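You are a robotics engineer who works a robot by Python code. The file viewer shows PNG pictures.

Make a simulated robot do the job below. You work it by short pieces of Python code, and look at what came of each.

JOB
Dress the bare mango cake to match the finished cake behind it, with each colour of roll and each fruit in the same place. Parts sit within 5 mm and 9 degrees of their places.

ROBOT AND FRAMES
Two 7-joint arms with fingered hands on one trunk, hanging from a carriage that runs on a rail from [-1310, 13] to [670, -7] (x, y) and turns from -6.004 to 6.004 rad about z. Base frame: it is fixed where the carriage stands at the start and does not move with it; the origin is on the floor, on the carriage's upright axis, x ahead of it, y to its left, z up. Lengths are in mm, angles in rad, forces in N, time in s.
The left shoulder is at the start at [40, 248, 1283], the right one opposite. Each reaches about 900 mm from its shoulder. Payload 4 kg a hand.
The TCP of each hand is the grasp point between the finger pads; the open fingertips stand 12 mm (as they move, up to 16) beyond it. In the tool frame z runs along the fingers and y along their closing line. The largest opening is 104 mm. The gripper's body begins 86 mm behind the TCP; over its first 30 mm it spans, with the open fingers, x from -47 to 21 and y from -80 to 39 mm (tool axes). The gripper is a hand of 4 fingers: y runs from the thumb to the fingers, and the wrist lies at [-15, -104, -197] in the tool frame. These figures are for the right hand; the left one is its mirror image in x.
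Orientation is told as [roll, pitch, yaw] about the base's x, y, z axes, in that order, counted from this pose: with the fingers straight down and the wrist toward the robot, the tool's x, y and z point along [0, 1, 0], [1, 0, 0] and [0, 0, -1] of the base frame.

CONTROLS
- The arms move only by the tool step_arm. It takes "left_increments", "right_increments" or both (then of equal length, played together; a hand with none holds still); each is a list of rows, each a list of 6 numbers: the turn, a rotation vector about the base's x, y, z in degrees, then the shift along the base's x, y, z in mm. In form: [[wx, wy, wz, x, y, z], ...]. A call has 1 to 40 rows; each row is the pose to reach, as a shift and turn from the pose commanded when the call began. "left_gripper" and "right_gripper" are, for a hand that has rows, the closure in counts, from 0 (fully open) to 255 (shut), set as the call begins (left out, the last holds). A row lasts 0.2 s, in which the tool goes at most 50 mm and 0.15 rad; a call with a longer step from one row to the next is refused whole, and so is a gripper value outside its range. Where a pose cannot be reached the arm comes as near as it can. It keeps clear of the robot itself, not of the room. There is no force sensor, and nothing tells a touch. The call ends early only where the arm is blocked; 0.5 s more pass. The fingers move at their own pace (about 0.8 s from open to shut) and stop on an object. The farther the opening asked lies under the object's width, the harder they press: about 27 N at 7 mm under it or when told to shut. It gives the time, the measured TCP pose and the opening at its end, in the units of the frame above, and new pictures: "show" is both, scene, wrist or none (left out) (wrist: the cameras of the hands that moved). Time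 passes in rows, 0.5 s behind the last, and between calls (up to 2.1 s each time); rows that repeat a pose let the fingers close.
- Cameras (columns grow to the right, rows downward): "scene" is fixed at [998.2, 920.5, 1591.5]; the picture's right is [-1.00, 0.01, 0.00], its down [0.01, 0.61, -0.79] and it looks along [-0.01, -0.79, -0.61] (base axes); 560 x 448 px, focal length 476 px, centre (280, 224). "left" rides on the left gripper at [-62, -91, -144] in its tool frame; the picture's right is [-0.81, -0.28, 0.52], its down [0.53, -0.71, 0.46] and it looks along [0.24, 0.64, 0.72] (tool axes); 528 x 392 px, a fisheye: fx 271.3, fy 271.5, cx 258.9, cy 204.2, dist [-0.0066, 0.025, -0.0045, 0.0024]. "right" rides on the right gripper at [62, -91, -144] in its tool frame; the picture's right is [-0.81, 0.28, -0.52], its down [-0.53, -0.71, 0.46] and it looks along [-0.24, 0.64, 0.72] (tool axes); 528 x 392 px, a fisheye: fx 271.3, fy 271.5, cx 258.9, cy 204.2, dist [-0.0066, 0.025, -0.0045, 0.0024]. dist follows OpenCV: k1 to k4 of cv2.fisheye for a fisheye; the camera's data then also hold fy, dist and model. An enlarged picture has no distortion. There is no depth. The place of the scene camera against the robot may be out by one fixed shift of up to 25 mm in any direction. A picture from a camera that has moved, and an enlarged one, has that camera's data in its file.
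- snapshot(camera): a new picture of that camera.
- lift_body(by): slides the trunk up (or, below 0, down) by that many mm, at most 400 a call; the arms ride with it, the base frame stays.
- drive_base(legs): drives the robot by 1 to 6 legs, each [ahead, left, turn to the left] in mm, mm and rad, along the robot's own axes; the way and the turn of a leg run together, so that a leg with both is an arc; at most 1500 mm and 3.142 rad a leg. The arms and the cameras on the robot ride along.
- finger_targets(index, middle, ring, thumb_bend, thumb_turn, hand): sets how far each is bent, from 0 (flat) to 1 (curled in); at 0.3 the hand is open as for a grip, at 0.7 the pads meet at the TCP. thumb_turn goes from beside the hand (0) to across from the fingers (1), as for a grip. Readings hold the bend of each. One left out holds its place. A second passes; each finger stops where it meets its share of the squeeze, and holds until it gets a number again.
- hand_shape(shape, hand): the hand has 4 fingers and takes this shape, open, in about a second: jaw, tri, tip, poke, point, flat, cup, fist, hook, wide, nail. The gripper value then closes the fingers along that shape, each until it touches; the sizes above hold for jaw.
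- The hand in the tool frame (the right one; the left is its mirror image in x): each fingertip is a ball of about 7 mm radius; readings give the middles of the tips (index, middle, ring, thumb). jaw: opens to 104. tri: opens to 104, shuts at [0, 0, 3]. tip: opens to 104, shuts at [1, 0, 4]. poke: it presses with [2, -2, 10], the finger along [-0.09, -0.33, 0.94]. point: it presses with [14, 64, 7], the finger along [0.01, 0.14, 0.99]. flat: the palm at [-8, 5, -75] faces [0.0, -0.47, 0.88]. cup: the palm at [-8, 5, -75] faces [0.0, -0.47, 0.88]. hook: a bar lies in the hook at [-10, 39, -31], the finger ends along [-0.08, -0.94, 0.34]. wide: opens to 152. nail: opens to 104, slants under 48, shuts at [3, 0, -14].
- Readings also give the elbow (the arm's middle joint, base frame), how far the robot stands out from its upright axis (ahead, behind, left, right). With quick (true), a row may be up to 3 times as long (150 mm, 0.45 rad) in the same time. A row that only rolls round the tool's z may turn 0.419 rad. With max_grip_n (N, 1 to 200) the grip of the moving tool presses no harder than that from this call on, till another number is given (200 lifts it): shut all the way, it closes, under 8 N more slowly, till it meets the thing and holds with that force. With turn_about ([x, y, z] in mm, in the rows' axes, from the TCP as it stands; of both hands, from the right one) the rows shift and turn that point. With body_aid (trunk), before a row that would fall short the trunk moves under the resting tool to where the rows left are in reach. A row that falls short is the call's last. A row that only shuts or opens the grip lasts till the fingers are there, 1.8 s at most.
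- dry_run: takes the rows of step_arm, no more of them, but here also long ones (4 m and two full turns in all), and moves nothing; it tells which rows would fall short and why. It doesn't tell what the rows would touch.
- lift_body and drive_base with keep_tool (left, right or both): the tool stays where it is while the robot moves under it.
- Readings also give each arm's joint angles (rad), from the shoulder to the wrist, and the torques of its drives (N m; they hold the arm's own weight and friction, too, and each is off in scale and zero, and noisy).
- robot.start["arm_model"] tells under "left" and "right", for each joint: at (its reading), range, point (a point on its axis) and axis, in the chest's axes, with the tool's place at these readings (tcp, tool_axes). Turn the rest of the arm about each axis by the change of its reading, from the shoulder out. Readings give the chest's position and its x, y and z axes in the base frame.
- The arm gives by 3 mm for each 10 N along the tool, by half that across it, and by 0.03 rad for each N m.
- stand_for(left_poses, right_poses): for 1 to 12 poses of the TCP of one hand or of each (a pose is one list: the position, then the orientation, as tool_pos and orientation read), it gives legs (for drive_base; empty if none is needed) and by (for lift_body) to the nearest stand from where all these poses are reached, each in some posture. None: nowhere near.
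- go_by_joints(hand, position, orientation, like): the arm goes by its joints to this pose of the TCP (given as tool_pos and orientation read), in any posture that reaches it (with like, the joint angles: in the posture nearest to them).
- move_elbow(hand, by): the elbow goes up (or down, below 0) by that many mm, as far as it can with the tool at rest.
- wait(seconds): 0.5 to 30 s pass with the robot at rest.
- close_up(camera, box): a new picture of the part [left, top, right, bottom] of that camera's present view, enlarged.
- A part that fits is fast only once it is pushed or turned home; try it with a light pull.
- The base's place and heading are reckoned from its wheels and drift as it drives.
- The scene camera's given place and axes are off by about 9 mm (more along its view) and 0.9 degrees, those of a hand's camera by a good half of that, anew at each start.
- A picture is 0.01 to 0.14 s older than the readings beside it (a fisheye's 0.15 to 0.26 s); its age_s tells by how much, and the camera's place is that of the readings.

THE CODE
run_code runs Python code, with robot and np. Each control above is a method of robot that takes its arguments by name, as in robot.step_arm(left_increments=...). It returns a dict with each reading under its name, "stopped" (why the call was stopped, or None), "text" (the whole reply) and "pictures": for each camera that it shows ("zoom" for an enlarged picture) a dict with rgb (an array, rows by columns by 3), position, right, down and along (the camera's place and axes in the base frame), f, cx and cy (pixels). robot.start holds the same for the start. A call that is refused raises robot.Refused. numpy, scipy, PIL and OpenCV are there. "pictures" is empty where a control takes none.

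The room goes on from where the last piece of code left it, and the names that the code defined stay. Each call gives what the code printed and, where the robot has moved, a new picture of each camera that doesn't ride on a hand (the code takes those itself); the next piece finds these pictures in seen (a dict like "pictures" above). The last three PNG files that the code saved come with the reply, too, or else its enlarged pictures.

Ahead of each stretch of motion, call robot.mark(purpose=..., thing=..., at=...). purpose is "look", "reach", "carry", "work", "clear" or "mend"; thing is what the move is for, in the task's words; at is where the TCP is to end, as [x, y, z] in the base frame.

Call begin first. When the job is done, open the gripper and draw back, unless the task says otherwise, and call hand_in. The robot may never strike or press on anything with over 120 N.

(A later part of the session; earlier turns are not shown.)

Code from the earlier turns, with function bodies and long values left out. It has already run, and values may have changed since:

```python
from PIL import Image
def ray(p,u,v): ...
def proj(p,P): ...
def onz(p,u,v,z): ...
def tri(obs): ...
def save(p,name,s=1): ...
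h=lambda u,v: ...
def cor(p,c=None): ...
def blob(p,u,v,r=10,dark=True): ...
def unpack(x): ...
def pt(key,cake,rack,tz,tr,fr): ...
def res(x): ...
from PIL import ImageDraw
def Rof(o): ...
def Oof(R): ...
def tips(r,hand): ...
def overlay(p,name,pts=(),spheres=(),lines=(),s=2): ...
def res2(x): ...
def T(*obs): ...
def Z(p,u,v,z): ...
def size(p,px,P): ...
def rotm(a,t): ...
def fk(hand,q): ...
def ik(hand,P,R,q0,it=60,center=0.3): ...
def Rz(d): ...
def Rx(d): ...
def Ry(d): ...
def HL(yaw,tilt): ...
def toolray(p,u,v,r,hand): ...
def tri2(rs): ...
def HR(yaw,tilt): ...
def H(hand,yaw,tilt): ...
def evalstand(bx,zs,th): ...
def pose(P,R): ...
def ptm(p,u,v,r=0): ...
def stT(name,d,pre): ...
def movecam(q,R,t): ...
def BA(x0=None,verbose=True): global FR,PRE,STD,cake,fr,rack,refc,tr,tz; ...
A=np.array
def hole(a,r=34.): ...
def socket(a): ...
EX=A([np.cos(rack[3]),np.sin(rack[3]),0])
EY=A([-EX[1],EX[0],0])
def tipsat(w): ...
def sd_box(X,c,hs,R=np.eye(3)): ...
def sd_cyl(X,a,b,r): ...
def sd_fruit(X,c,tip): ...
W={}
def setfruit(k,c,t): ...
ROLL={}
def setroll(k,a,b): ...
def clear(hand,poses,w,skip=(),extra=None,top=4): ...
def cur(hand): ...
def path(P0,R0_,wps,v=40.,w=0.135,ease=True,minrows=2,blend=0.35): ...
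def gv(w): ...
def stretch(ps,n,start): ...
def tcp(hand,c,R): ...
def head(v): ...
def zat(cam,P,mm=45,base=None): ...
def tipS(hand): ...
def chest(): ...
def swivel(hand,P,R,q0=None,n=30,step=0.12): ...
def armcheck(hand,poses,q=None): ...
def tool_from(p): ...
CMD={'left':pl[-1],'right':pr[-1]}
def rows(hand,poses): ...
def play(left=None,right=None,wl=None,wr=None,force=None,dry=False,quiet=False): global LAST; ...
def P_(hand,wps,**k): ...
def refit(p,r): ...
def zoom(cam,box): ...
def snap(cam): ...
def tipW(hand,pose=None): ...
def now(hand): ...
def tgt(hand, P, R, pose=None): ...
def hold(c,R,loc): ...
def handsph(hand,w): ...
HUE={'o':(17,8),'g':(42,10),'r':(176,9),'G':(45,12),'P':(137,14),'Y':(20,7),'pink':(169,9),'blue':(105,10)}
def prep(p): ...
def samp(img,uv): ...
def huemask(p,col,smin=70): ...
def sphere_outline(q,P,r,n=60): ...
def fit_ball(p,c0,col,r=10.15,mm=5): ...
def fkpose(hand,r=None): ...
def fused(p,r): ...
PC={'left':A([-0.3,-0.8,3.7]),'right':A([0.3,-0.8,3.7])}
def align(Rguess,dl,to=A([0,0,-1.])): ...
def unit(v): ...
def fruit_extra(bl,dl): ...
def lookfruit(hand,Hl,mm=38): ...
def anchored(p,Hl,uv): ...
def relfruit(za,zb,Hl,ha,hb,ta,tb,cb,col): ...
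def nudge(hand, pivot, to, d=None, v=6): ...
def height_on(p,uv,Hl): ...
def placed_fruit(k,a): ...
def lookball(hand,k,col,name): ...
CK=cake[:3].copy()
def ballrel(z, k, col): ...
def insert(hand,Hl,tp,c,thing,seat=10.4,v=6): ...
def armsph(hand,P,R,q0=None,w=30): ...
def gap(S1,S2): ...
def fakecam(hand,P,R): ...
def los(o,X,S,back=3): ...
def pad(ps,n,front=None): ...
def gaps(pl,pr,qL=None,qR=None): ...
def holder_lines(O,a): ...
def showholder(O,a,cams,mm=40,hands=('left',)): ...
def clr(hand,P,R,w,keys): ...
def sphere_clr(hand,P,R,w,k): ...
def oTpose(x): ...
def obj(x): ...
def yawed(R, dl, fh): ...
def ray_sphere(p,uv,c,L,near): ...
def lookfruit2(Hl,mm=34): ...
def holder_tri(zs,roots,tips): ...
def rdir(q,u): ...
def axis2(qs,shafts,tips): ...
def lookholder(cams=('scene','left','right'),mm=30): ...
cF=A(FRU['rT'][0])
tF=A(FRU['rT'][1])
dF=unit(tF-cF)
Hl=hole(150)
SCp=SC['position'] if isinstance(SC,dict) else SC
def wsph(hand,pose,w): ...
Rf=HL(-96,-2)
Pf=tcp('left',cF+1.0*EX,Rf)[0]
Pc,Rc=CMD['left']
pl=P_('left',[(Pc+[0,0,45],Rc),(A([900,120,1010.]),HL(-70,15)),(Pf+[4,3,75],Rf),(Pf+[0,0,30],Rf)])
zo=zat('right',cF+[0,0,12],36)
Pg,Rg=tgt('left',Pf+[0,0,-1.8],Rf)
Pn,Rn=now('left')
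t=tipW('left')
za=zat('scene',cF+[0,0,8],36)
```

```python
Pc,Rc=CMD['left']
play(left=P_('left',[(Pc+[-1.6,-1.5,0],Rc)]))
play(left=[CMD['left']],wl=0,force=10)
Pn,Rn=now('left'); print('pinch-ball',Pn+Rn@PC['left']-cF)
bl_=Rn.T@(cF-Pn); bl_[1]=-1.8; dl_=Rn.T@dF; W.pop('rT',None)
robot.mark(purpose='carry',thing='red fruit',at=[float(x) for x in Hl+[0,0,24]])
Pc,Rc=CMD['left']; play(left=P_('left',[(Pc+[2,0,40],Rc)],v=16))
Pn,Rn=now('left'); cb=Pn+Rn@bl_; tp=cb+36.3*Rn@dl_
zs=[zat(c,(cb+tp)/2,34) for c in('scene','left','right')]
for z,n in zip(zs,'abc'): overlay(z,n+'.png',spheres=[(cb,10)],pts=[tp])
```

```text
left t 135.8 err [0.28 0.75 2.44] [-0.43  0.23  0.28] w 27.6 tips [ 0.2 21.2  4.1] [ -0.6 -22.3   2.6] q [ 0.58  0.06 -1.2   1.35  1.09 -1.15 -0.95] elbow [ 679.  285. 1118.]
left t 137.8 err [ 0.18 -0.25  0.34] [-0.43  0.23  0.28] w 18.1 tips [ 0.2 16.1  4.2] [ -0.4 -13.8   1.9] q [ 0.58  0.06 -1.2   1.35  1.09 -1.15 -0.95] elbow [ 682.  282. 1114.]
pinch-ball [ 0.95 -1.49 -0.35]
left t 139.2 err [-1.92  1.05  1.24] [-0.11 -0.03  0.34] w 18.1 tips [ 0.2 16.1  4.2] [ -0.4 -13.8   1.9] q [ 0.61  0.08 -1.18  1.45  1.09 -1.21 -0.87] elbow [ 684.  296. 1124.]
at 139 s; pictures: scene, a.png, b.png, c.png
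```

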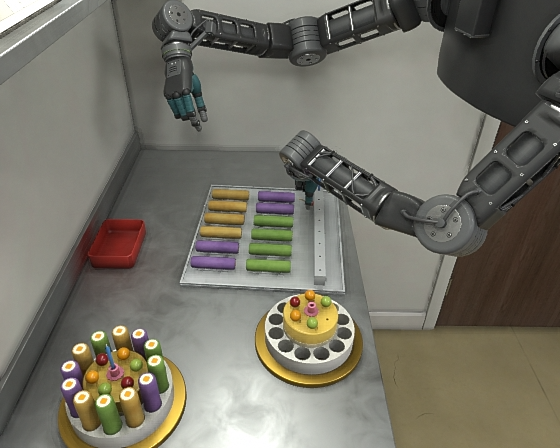

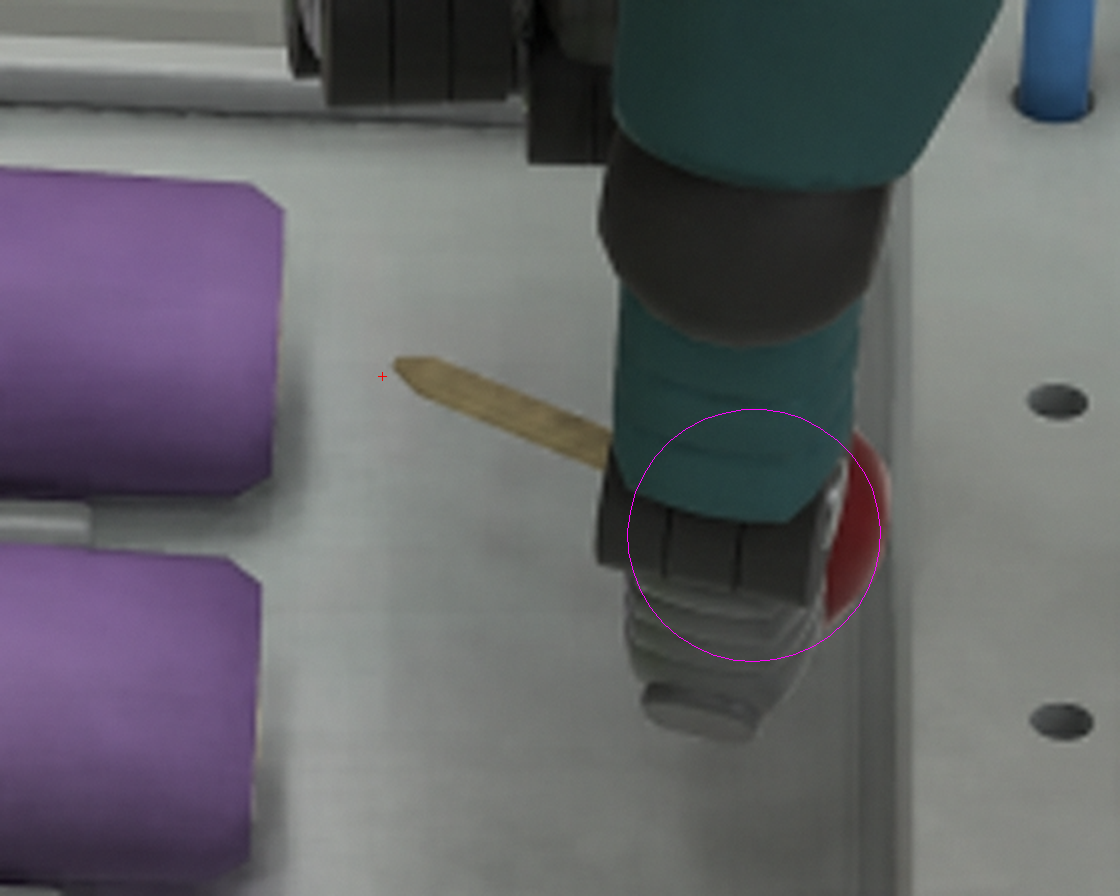

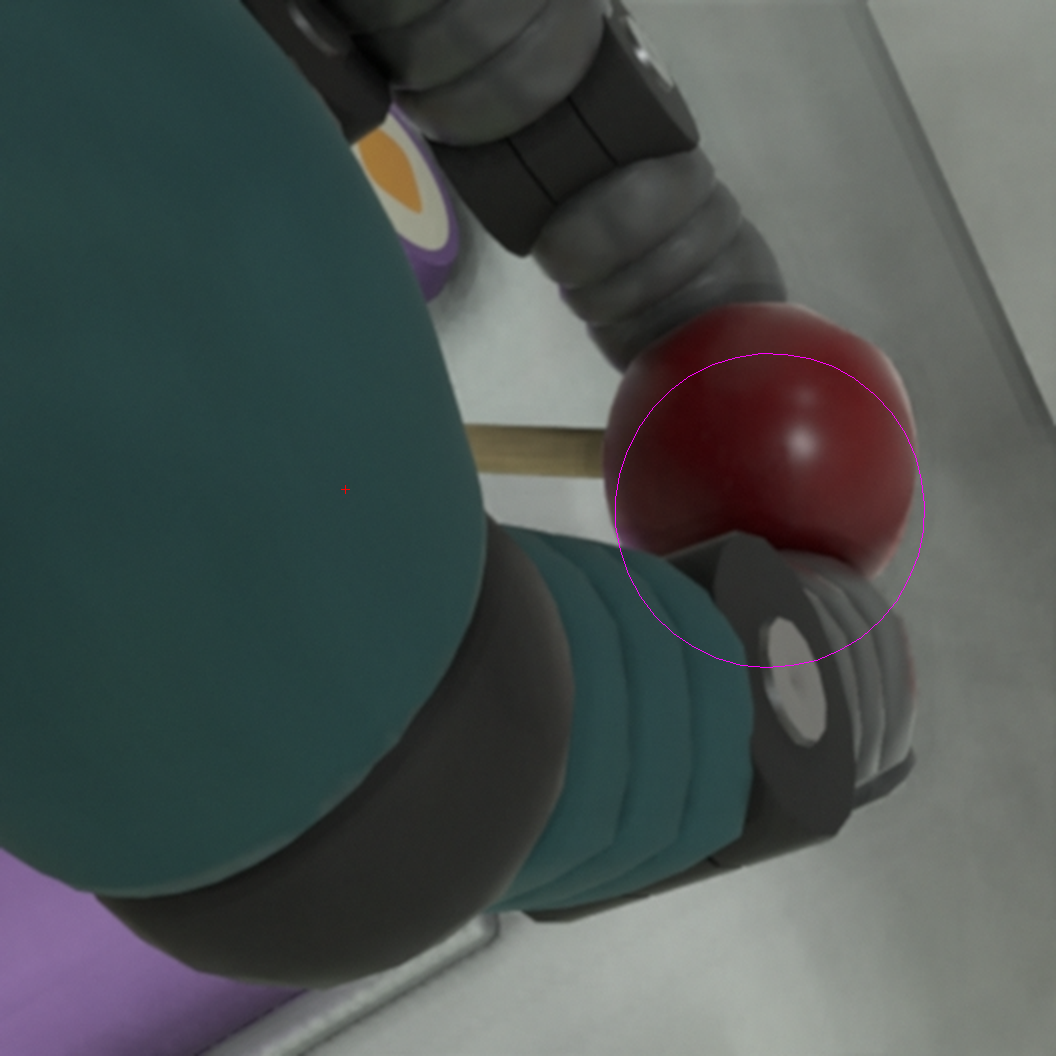

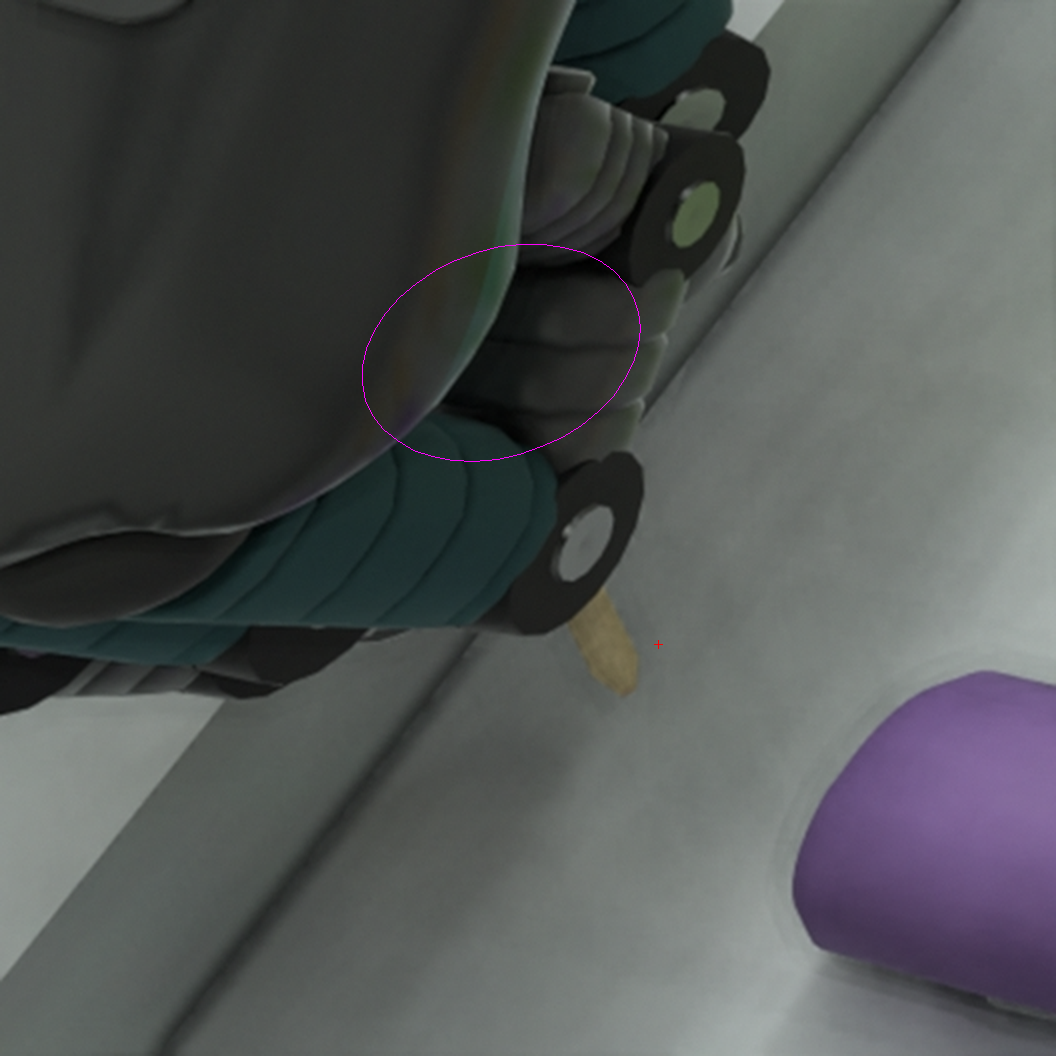

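```python
tp,e=tri([(cor(zs[0]),*h(396,363)),(cor(zs[2]),*h(626,694))]); Pn,Rn=zs[1]['tool']
o,d=ray(cor(zs[1]),*h(759,459)); s=((Pn+Rn@A([0,1.1,0])-o)@Rn[:,1])/(d@Rn[:,1]); cb=o+s*d
bl_=Rn.T@(cb-Pn); dl_=Rn.T@unit(tp-cb); print(e,bl_,dl_,np.linalg.norm(tp-cb))
Tp,a=axis2([cor(zs[0]),cor(zs[2])],[(600,449),(588,610)],[(396,363),(626,694)]); print(Rn.T@a)
for fh in (-22,-15,-10):
    Rq=yawed(Rn,dl_,fh); hv=hold(Hl+[0,0,42],Rq,bl_); S=wsph('left',hv,19)
    Pc,Rc=CMD['left']
    pl=P_('left',[(Pc+[0,40,70],HL(-85,-5)),(A([875,210,1045.]),HL(-10,-30)),(hv[0]+[-12,-8,40],Rq),hv],v=36)
    print(fh,len(pl),clear('left',pl,21,extra=fruit_extra(bl_,dl_)),armcheck('left',pl))
    print('  ',[clear('left',[(hv[0]-[0,0,42-st],Rq)],w,top=1)[0] for st in(21,23.5) for w in(21,29)],'los %.0f %.0f'%(los(SCp,Hl,S),los(SCp,Hl+[0,0,6],S)))
```

```text
[0.2, 0.2] [-2.27  1.1   2.12] [0.83 0.56 0.06] 37.282810074974385
tip [919.8  -91.31 916.18] [0.2, 0.2] axis [ 0.76 -0.65 -0.05] plane angle 39
[0.82 0.57 0.02]
-22 30 [(5.3, 'cake', 'row29', 's79'), (15.5, 'pgE', 'row29', 's0'), (18.2, 'pH', 'row29', 's79'), (20.9, 'pgF', 'row28', 's79')] arm clear [('cake', 155), ('table', 157)] margin 0.27 err 0.0 elbow [ 350.  181. 1099.] q [-0.6  -0.09  0.13  2.1   0.62 -0.38  1.36]
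   [(0.2, 'cake', 'row0', 's10'), (-1.2, 'cake', 'row0', 's10'), (2.7, 'cake', 'row0', 's10'), (1.3, 'cake', 'row0', 's10')] los 0 -1
-15 31 [(5.3, 'cake', 'row30', 's79'), (16.4, 'pgE', 'row30', 's0'), (18.2, 'pH', 'row30', 's79'), (20.8, 'pgF', 'row29', 's79')] arm clear [('cake', 153), ('table', 155)] margin 0.11 err 0.0 elbow [ 367.  131. 1106.] q [-0.61 -0.25  0.14  2.11  0.46 -0.35  1.4 ]
   [(0.3, 'cake', 'row0', 's10'), (-0.8, 'cake', 'row0', 's10'), (2.8, 'cake', 'row0', 's10'), (1.6, 'cake', 'row0', 's10')] los 3 1
-10 31 [(5.3, 'cake', 'row30', 's79'), (17.0, 'pgE', 'row30', 's0'), (18.2, 'pH', 'row30', 's79'), (20.9, 'pgF', 'row29', 's79')] arm clear [('cake', 152), ('table', 153)] margin 0.00 err 0.5 elbow [ 381.  100. 1115.] q [-0.61 -0.36  0.14  2.11  0.34 -0.31  1.44]
   [(0.5, 'cake', 'row0', 's10'), (-0.4, 'cake', 'row0', 's10'), (2.9, 'cake', 'row0', 's10'), (1.9, 'cake', 'row0', 's10')] los 4 1
at 139 s; pictures: none, as the robot has not moved
```

```python
dl_=unit(A([0.825,0.565,0.045])); bl_=Rn.T@(tp-Pn)-36.6*dl_; print(bl_)
Rq=yawed(Rn,dl_,-17); hv=hold(Hl+[0,0,42],Rq,bl_)
pl=P_('left',[(Pc+[0,40,70],HL(-85,-5)),(A([875,210,1045.]),HL(-10,-30)),(hv[0]+[-12,-8,40],Rq),hv],v=36)
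pl=pl[:-2]+path(*pl[-3],[pl[-1]],v=10)
print(len(pl),clear('left',pl,21,extra=fruit_extra(bl_,dl_)),armcheck('left',pl)); tx=play(left=pl,dry=True)['text']; print(tx[:200])
if tx.startswith('every'):
    play(left=pl); za,zo,cb,tp=lookfruit2(Hl)
```

```text
[-1.56  1.22  2.57]
34 [(5.3, 'cake', 'row33', 's79'), (16.6, 'pgE', 'row33', 's0'), (18.2, 'pH', 'row33', 's79'), (20.4, 'pgF', 'row31', 's79')] arm clear [('cake', 153), ('table', 156)] margin 0.16 err 0.0 elbow [ 358.  151. 1103.] q [-0.61 -0.18  0.13  2.1   0.5  -0.35  1.42]
every row is in reach
left fingertips at the last pose, as now bent (base frame): [[889.0, 352.0, 974.0], [824.0, 351.0, 981.0], [813.0, 342.0, 969.0], [881.0, 328.0, 991.0]]
left t 146.5 err [-0.41 -0.14  1.46] [-0.47 -0.15  0.31] w 17.9 tips [-0.6 16.5  4.8] [ -1.  -14.8   2.2] q [-0.62 -0.07  0.07  2.11  0.28 -0.3   1.74] elbow [ 345.  185. 1102.]
predicted tip - hole [-0.61  0.09  6.8 ]
at 146 s; pictures: scene, a.png, b.png
```

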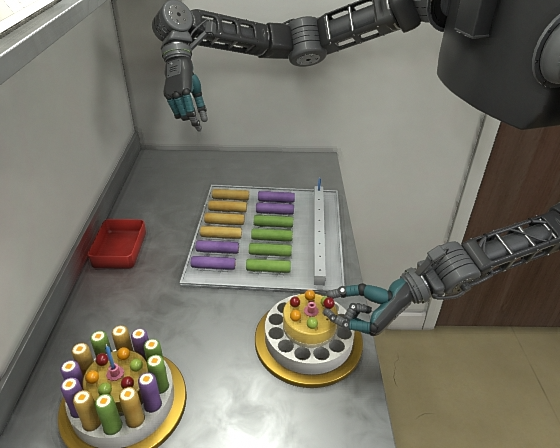

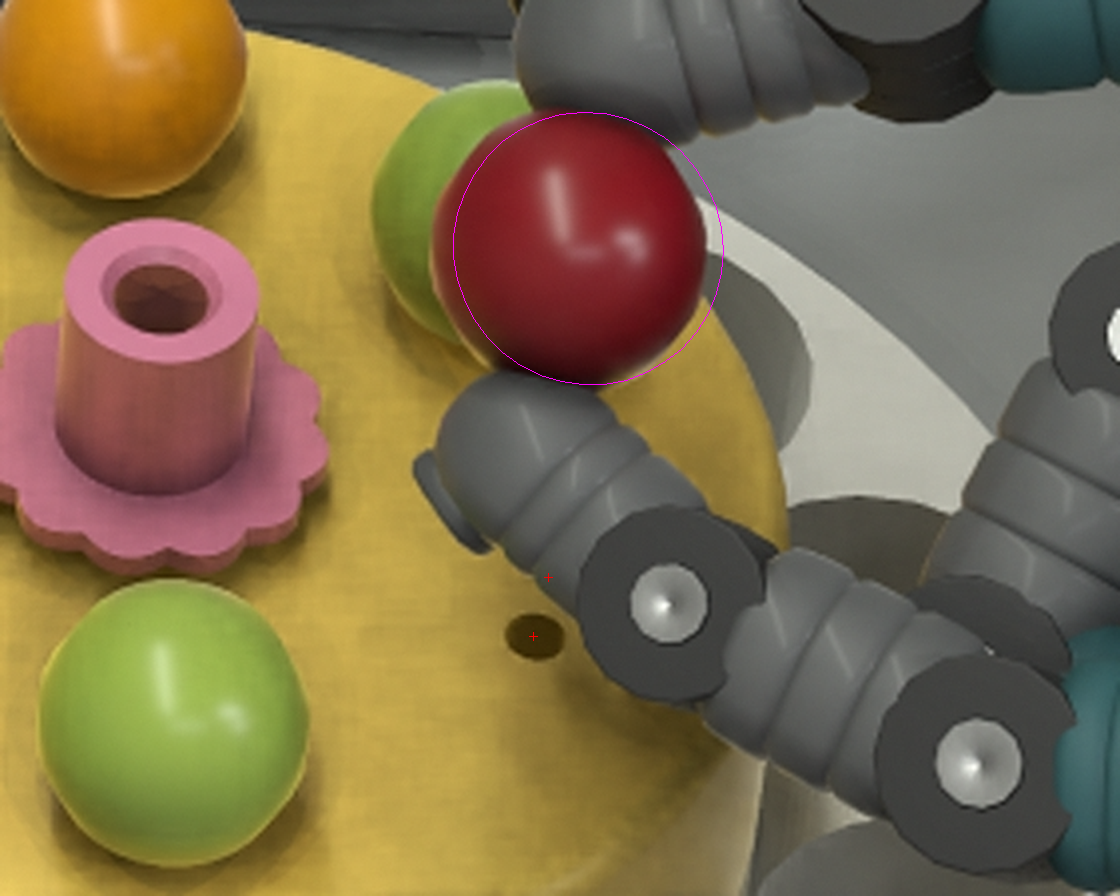

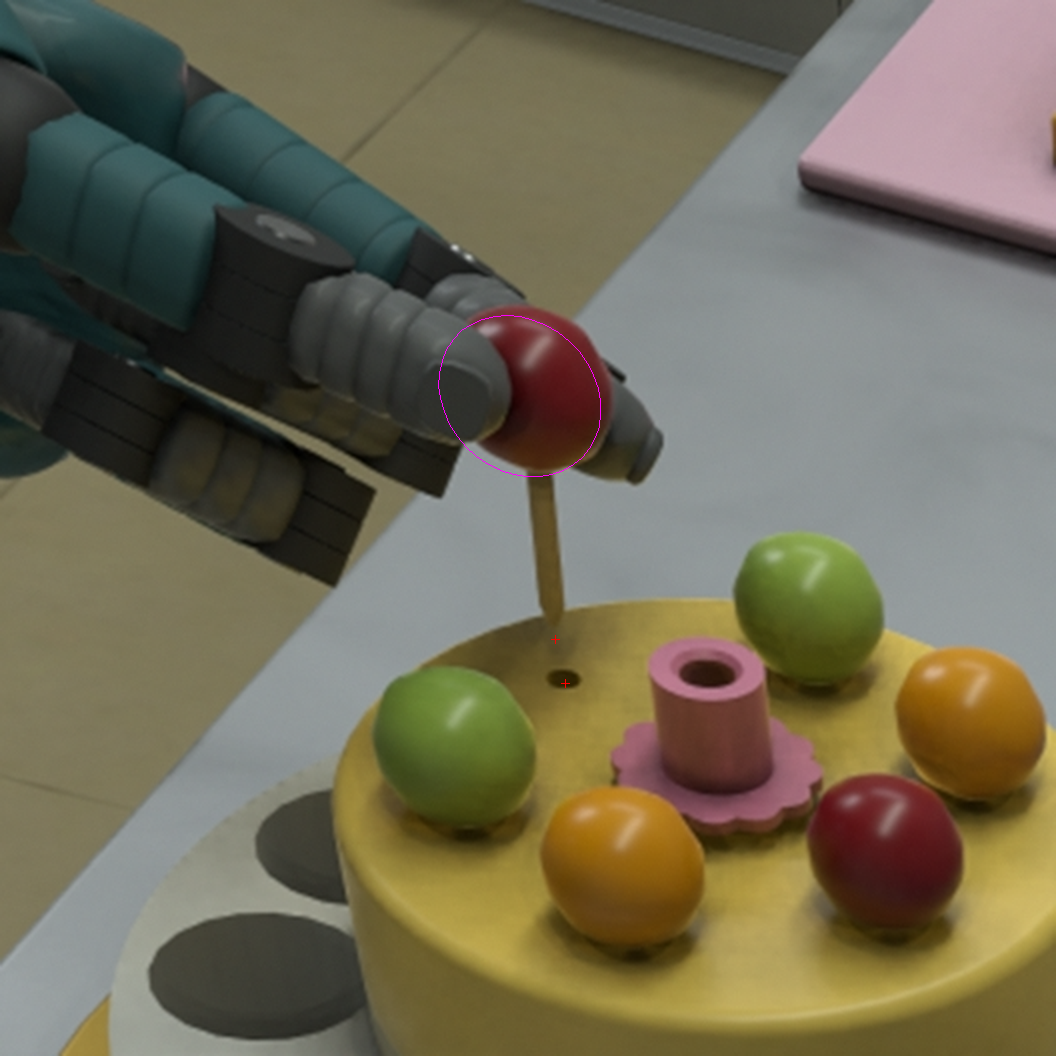

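```python
zl=zat('left',(cb+Hl)/2,34); overlay(zl,'a.png',spheres=[(cb,10)],pts=[tp,Hl])
qa=anchored(za,Hl,h(534.5,637)); qb=anchored(zo,Hl,h(563.5,679))
ua,s1=fit_ball(za,cb,'r',mm=3); ub,s2=fit_ball(zo,cb,'r',mm=3); c_,e2=tri([(qa,*ua),(qb,*ub)]); print(A(ua)*2,A(ub)*2,s1,s2,c_-Hl,e2,cb-Hl)
o,d=ray(qb,*h(554,626))
for z_ in (5,6,7,8):
    p=o+d*(Hl[2]+z_-o[2])/d[2]; print(z_,p-Hl,np.linalg.norm(p-c_),(proj(qa,p)+0.5)*2-0.5,(proj(cor(zl),p)+0.5)*2-0.5)
```

```text
[570.65 245.91] [529.99 387.18] 0.5207816465684949 0.30567712857846 [ 0.74  0.85 43.86] [0.0, 0.0] [-0.72  0.36 43.1 ]
5 [-2.6   4.72  5.  ] 39.198063600430366 [579.18 639.97] [356.09 425.19]
6 [-1.91  3.31  6.  ] 38.03513333912696 [569.44 616.93] [371.16 446.66]
7 [-1.21  1.9   7.  ] 36.92964513986523 [559.72 593.91] [386.27 468.2 ]
8 [-0.52  0.49  8.  ] 35.8869078650836 [550.   570.93] [401.43 489.8 ]
at 146 s; pictures: a.png
```

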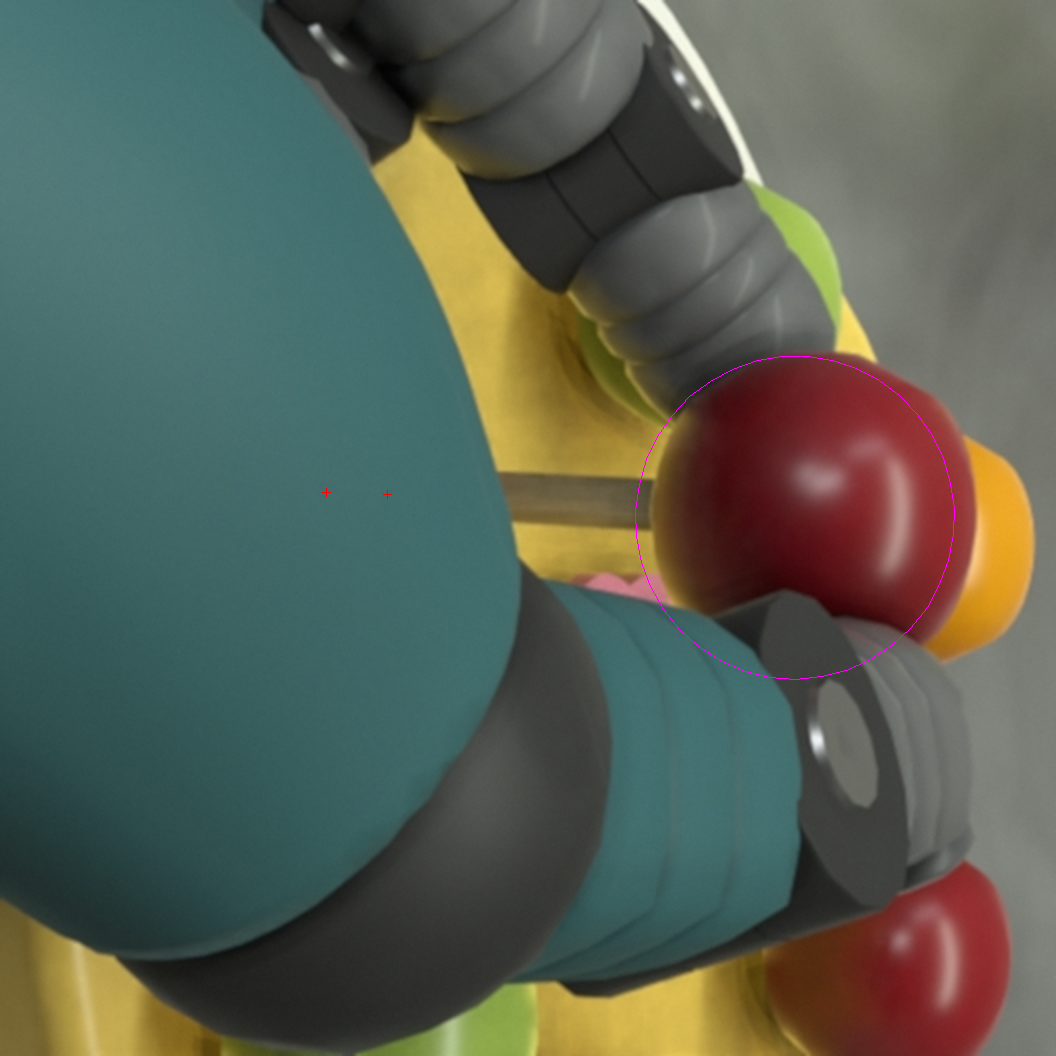

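```python
tp_=Hl+[-0.6,0.6,7.9]; d_=unit(tp_-c_)
P1,R1=nudge('left',tp_,Hl+[0,0,5],d_)
Pn,Rn=now('left'); Pc,Rc=CMD['left']
for dz in(16,18,20): print(dz,[clear('left',[(P1-[0,0,dz]+(Pn-Pc),R1)],w,top=2) for w in(21,28)])
robot.mark(purpose='work',thing='red fruit',at=[float(x) for x in P1-[0,0,18]])
play(left=P_('left',[(P1,R1)])+path(P1,R1,[(P1-[0,0,18.5],R1)],v=5))
za,zo,cb,tp=lookfruit2(Hl)
```

```text
16 [[(3.9, 'cake', 'row0', 's10'), (9.8, 'pgE', 'row0', 's0')], [(2.8, 'cake', 'row0', 's10'), (8.2, 'pgE', 'row0', 's0')]]
18 [[(1.9, 'cake', 'row0', 's10'), (9.4, 'pgF', 'row0', 's1')], [(0.9, 'cake', 'row0', 's10'), (8.1, 'pgE', 'row0', 's0')]]
20 [[(-0.1, 'cake', 'row0', 's10'), (8.0, 'pgF', 'row0', 's1')], [(-1.0, 'cake', 'row0', 's10'), (7.8, 'pgF', 'row0', 's1')]]
left t 148.4 err [ 0.58 -0.8   1.11] [-0.23 -0.16  0.09] w 17.9 tips [-1.2 15.4  4. ] [ -1.  -14.8   2.2] q [-0.61 -0.01  0.04  2.01  0.24 -0.18  1.81] elbow [ 341.  201. 1098.]
predicted tip - hole [  1.29  -1.11 -14.33]
at 148 s; pictures: scene, a.png, b.png
```

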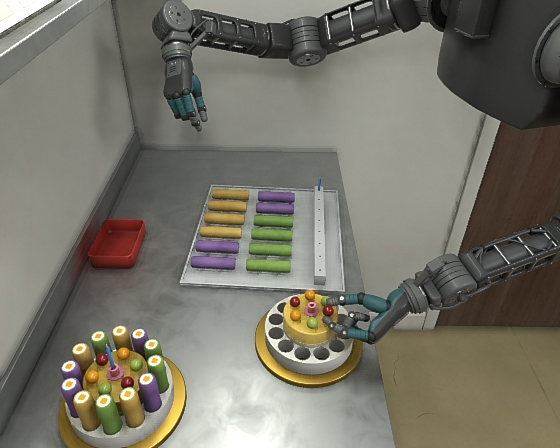

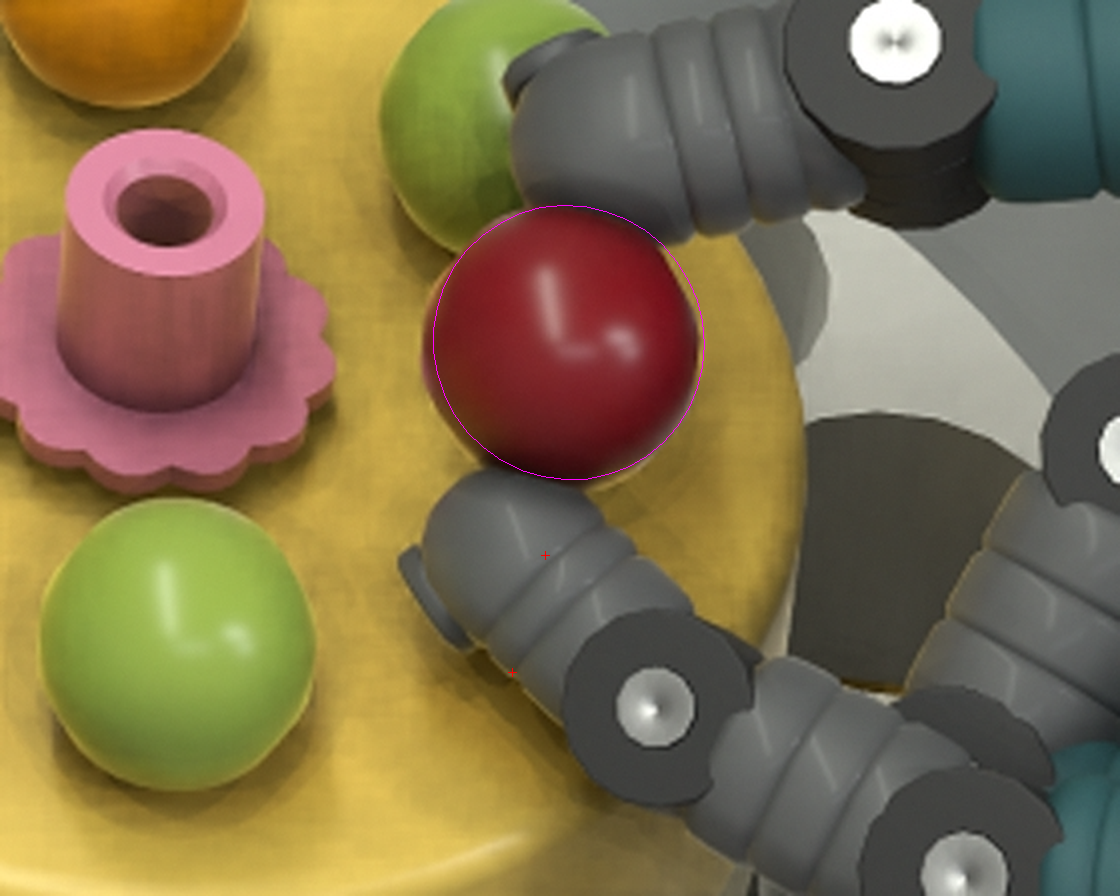

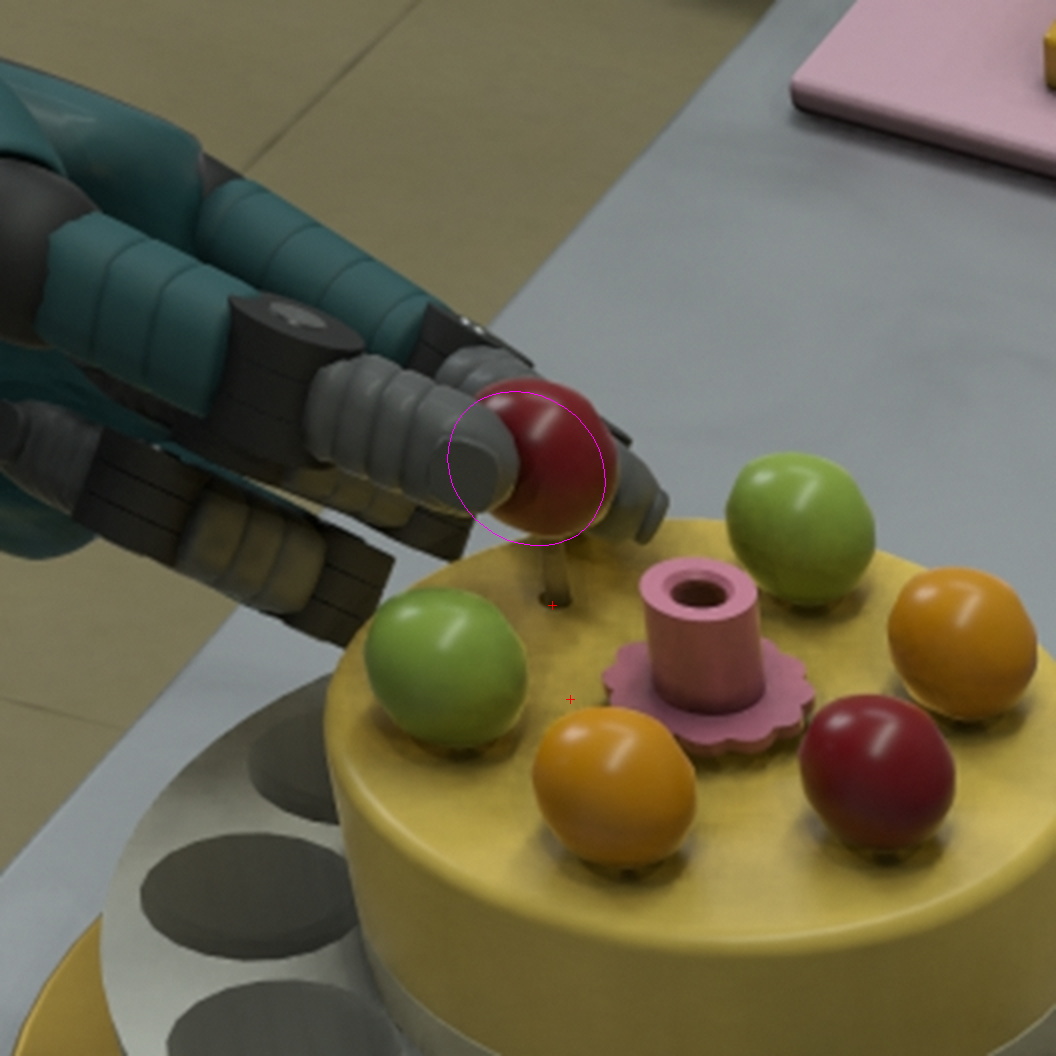

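```python
placed_fruit('rT',150)
print(HUE); print({k:(v[0],v[1]) for k,v in ROLL.items()},EX,EY)
```

```text
{'o': (17, 8), 'g': (42, 10), 'r': (176, 9), 'G': (45, 12), 'P': (137, 14), 'Y': (20, 7), 'pink': (169, 9), 'blue': (105, 10)}
{'f0': (array([945.3, 132.5, 881.4]), array([1045.06,  125.52,  881.4 ])), 'b0': (array([1070.39,  123.74,  881.4 ]), array([1170.15,  116.76,  881.4 ])), 'f1': (array([941.39,  76.64, 881.4 ]), array([1041.15,   69.65,  881.4 ])), 'b1': (array([1066.48,   67.88,  881.4 ]), array([1166.24,   60.9 ,  881.4 ])), 'f2': (array([937.48,  20.77, 881.4 ]), array([1037.23,   13.79,  881.4 ])), 'b2': (array([1062.57,   12.02,  881.4 ]), array([1162.33,    5.03,  881.4 ])), 'f3': (array([933.57, -35.09, 881.4 ]), array([1033.32,  -42.07,  881.4 ])), 'b3': (array([1058.66,  -43.85,  881.4 ]), array([1158.42,  -50.83,  881.4 ])), 'f4': (array([929.66, -90.95, 881.4 ]), array([1029.41,  -97.94,  881.4 ])), 'b4': (array([1054.75,  -99.71,  881.4 ]), array([1154.51, -106.69,  881.4 ])), 'f5': (array([ 925.75, -146.82,  881.4 ]), array([1025.5, -153.8,  881.4])), 'b5': (array([1050.84, -155.57,  881.4 ]), array([1150.6 , -162.56,  881.4 ]))} [ 1.   -0.07  0.  ] [0.07 1.   0.  ]
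at 148 s; pictures: none, as the robot has not moved
```

```python
from scipy.spatial import ConvexHull
from scipy.optimize import least_squares
RR=13.85; RLEN=100.
def frame(d):
    u=unit(np.cross(d,[0.13,0.97,0.21])); return u,np.cross(d,u)
_t=np.linspace(0,2*np.pi,72,endpoint=False)
def roll_local():
    return np.vstack([np.c_[r*np.cos(_t),r*np.sin(_t),np.full(72,s)] for s,r in((0,RR-2.4),(2.4,RR),(RLEN-2.4,RR),(RLEN,RR-2.4))])
def roll_outline(q,T_,d,step=2.0):
    u,v=frame(d); L=roll_local(); X=T_+L@A([u,v,d]); uv=proj(q,X); hv=ConvexHull(uv).vertices; out=[];N=[]; c=uv[hv].mean(0); acc=0
    for i,j in zip(hv,np.roll(hv,-1)):
        ln=np.linalg.norm(L[j]-L[i]); e=uv[j]-uv[i]; n=A([e[1],-e[0]])/max(np.linalg.norm(e),1e-9); n*=np.sign(n@(uv[i]-c))
        while acc<ln: f=acc/ln; out.append(L[i]*(1-f)+L[j]*f); N.append(n); acc+=step
        acc-=ln
    return A(out),A(N),A([u,v,d]),X[np.r_[hv,hv[0]]]
def visible(o,X,S,keys):
    D=o-X; L=np.linalg.norm(D,axis=1); D/=L[:,None]; ok=np.ones(len(X),bool)
    if S is not None and len(S):
        V=S[None,:,:3]-X[:,None]; t=np.clip((V*D[:,None]).sum(-1),0,(L-45)[:,None]); ok&=((np.linalg.norm(V-t[...,None]*D[:,None],axis=-1)-S[None,:,3]).min(1)>1.5)
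    ts=np.r_[np.arange(3,60,3.),np.arange(60,200,6.)]; Y=(X[:,None]+ts[None,:,None]*D[:,None]).reshape(-1,3)
    for k in keys: ok&=W[k](Y).reshape(len(X),-1).min(1)>0.3
    return ok
SIGC={'scene':0.3,'right':0.7,'left':0.7}
def fit_roll(zs,T0,d0,col,skip=(),S=None,ranges=(5,2.5,1.3,1.0),sp=6.,sa=8.,sz=None,draw=True,quiet=False):
    keys=[k for k in W if k not in skip and k not in('table','floor','wall','redbox','rim')]
    qs=[cor(z) for z in zs]; u0,v0=frame(d0); x=np.zeros(5+2*len(zs))
    def pose(x): d=unit(d0+np.radians(x[3])*u0+np.radians(x[4])*v0); return T0+13*d0+x[:3]-13*d,d
    for rg in ranges:
        T_,d=pose(x); obs=[]
        for i,(z,q) in enumerate(zip(zs,qs)):
            L,N,F,_=roll_outline(q,T_,d); X=T_+L@F; sc=q['f']/((X-q['position'])@q['along']); uv=proj(q,X)+x[5+2*i:7+2*i]*sc[:,None]
            Hh,Ww=z['rgb'].shape[:2]; ok=visible(q['position'],X,S,keys)&(uv[:,0]>6)&(uv[:,0]<Ww-7)&(uv[:,1]>6)&(uv[:,1]<Hh-7)
            L,N,uv,sc=L[ok],N[ok],uv[ok],sc[ok]
            if len(L)==0: obs.append(None); continue
            im=prep(z); m=huemask(z,col,smin=45); ts=np.arange(-rg,rg+0.01,0.1); C=uv[:,None]+ts[None,:,None]*(sc[:,None]*N)[:,None]; n=N[:,None]
            e=np.linalg.norm(samp(im,C-1.3*n)-samp(im,C+1.3*n),axis=-1); mi=samp(m,C-3.5*n)[...,0]; mo=samp(m,C+3.5*n)[...,0]
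            s=e*mi*(1-0.6*mo)*np.exp(-0.5*(ts/(1.2*rg))**2); j=s.argmax(1); g=(s.max(1)>9)&(j>0)&(j<len(ts)-1)
            obs.append((L[g],N[g],C[np.arange(len(j)),j][g],sc[g],len(g)) if g.sum()>1 else None)
        def parts(x):
            T_,d=pose(x); F=A([*frame(d),d]); return [None if o is None else ((np.atleast_2d(proj(q,T_+o[0]@F))+x[5+2*i:7+2*i]*o[3][:,None]-o[2])*o[1]).sum(1)/o[3] for i,(q,o) in enumerate(zip(qs,obs))]
        def res(x):
            r=np.concatenate([p for p in parts(x) if p is not None]+[np.zeros(0)]); c=max(rg/4,0.3); r=np.sign(r)*np.sqrt(c*c*np.log1p((r/c)**2))/0.45
            return np.r_[r,x[:2]/sp,x[2]/(sz or sp),x[3:5]/sa,np.concatenate([x[5+2*i:7+2*i]/SIGC[z['cam']] for i,z in enumerate(zs)])]
        so=least_squares(res,x,diff_step=None,x_scale=1.0); x=so.x
    T_,d=pose(x); sd=np.sqrt(np.diag(np.linalg.inv(so.jac.T@so.jac)))
    if not quiet: print(' fit shift',x[:3],'turn',x[3:5],'sd',sd[:5],[None if p is None else '%s %d/%d rms %.2f'%(z['cam'],len(p),o[4],np.sqrt(np.median(p**2))) for z,p,o in zip(zs,parts(x),obs)],'cam',x[5:])
    fit_roll.last=(zs,qs,obs,T_,d)
    return T_,d
def mosaic(name='a.png',lines=(),pts=()):
    zs,qs,obs,T_,d=fit_roll.last; ims=[]
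    for z,q,o in zip(zs,qs,obs):
        im=Image.fromarray(z['rgb']).copy(); dr=ImageDraw.Draw(im); Xh=roll_outline(q,T_,d)[3]
        dr.line([tuple(p) for p in proj(q,Xh)],fill=(0,255,255))
        for Ln in lines: dr.line([tuple(p) for p in proj(q,Ln)],fill=(255,0,255))
        if o is not None:
            for p in o[2]: dr.ellipse([p[0]-1,p[1]-1,p[0]+1,p[1]+1],fill=(255,0,0))
        ims.append(im)
    M=Image.new('RGB',(sum(i.width for i in ims),max(i.height for i in ims))); x0=0
    for im in ims: M.paste(im,(x0,0)); x0+=im.width
    M.save(name)
COL={k:c for k,c in zip(['f0','f1','f2','f3','f4','f5','b0','b1','b2','b3','b4','b5'],'GGGGPPPPYYYY')}
NEW={}
for k in ROLL:
    a_,b_=ROLL[k]; zs=[]
    for cam in('scene','right'):
        try: zs.append(zat(cam,(a_+b_)/2,60))
        except Exception as e: print(k,cam,'none')
    print(k,end=''); NEW[k]=fit_roll(zs,a_,unit(b_-a_),COL[k],skip=(k,),S=wsph('right',now('right'),30),ranges=(2.5,1.3,1.0),sz=1.0)
    if k in('f0','f3','b2'): mosaic({'f0':'a','f3':'b','b2':'c'}[k]+'.png')
```

```text
f0 fit shift [-0.02  0.1  -0.62] turn [-0.05  0.22] sd [0.28 0.5  0.45 0.14 0.13] ['scene 137/139 rms 0.29', 'right 124/140 rms 0.23'] cam [0.01 0.1  0.04 0.18]
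b0 fit shift [-0.53 -0.07 -0.54] turn [ 0.03 -0.04] sd [0.3  0.51 0.45 0.14 0.13] ['scene 128/139 rms 0.20', 'right 114/128 rms 0.14'] cam [0.02 0.04 0.06 0.19]
f1 fit shift [-0.04  0.14 -0.56] turn [-0.03  0.23] sd [0.28 0.5  0.44 0.15 0.13] ['scene 138/139 rms 0.29', 'right 120/140 rms 0.28'] cam [0.02 0.14 0.09 0.32]
b1 fit shift [-0.45  0.14 -0.51] turn [-0.09  0.31] sd [0.3  0.52 0.45 0.14 0.13] ['scene 128/139 rms 0.19', 'right 106/123 rms 0.10'] cam [ 0.02 -0.02  0.03  0.19]
f2 fit shift [ 0.06 -0.38 -0.46] turn [-0.2   0.24] sd [0.28 0.5  0.44 0.14 0.12] ['scene 139/139 rms 0.20', 'right 125/140 rms 0.27'] cam [0.01 0.23 0.17 0.09]
b2 fit shift [-0.37  0.19 -0.62] turn [0.1  0.17] sd [0.29 0.51 0.45 0.15 0.15] ['scene 137/139 rms 0.21', 'right 116/122 rms 0.20'] cam [ 0.01  0.05 -0.02  0.27]
f3 fit shift [ 0.07 -0.11 -0.75] turn [-0.03  0.19] sd [0.28 0.5  0.44 0.15 0.11] ['scene 137/139 rms 0.13', 'right 133/140 rms 0.21'] cam [-0.02  0.32  0.    0.18]
b3 fit shift [-0.42  0.52 -0.69] turn [0.12 0.25] sd [0.29 0.5  0.44 0.14 0.12] ['scene 137/139 rms 0.20', 'right 138/138 rms 0.18'] cam [ 0.02  0.02 -0.05  0.52]
f4 fit shift [ 0.1  -0.11 -0.86] turn [0.05 0.03] sd [0.28 0.49 0.44 0.15 0.11] ['scene 136/139 rms 0.10', 'right 109/140 rms 0.11'] cam [-0.05  0.11 -0.24  0.07]
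b4 fit shift [-0.32  0.31 -0.64] turn [ 0.01 -0.04] sd [0.29 0.5  0.44 0.15 0.13] ['scene 136/139 rms 0.20', 'right 138/138 rms 0.19'] cam [-0.   -0.16 -0.22  0.39]
f5 fit shift [ 0.16  0.28 -0.85] turn [0.09 0.  ] sd [0.28 0.48 0.43 0.15 0.13] ['scene 139/139 rms 0.20', 'right 122/140 rms 0.12'] cam [-0.03 -0.23 -0.41  0.35]
b5 fit shift [-0.27  0.48 -0.73] turn [ 0.04 -0.1 ] sd [0.29 0.49 0.43 0.16 0.13] ['scene 138/139 rms 0.20', 'right 137/138 rms 0.20'] cam [-0.01 -0.23 -0.33  0.57]
at 148 s; pictures: a.png, c.png, b.png
```

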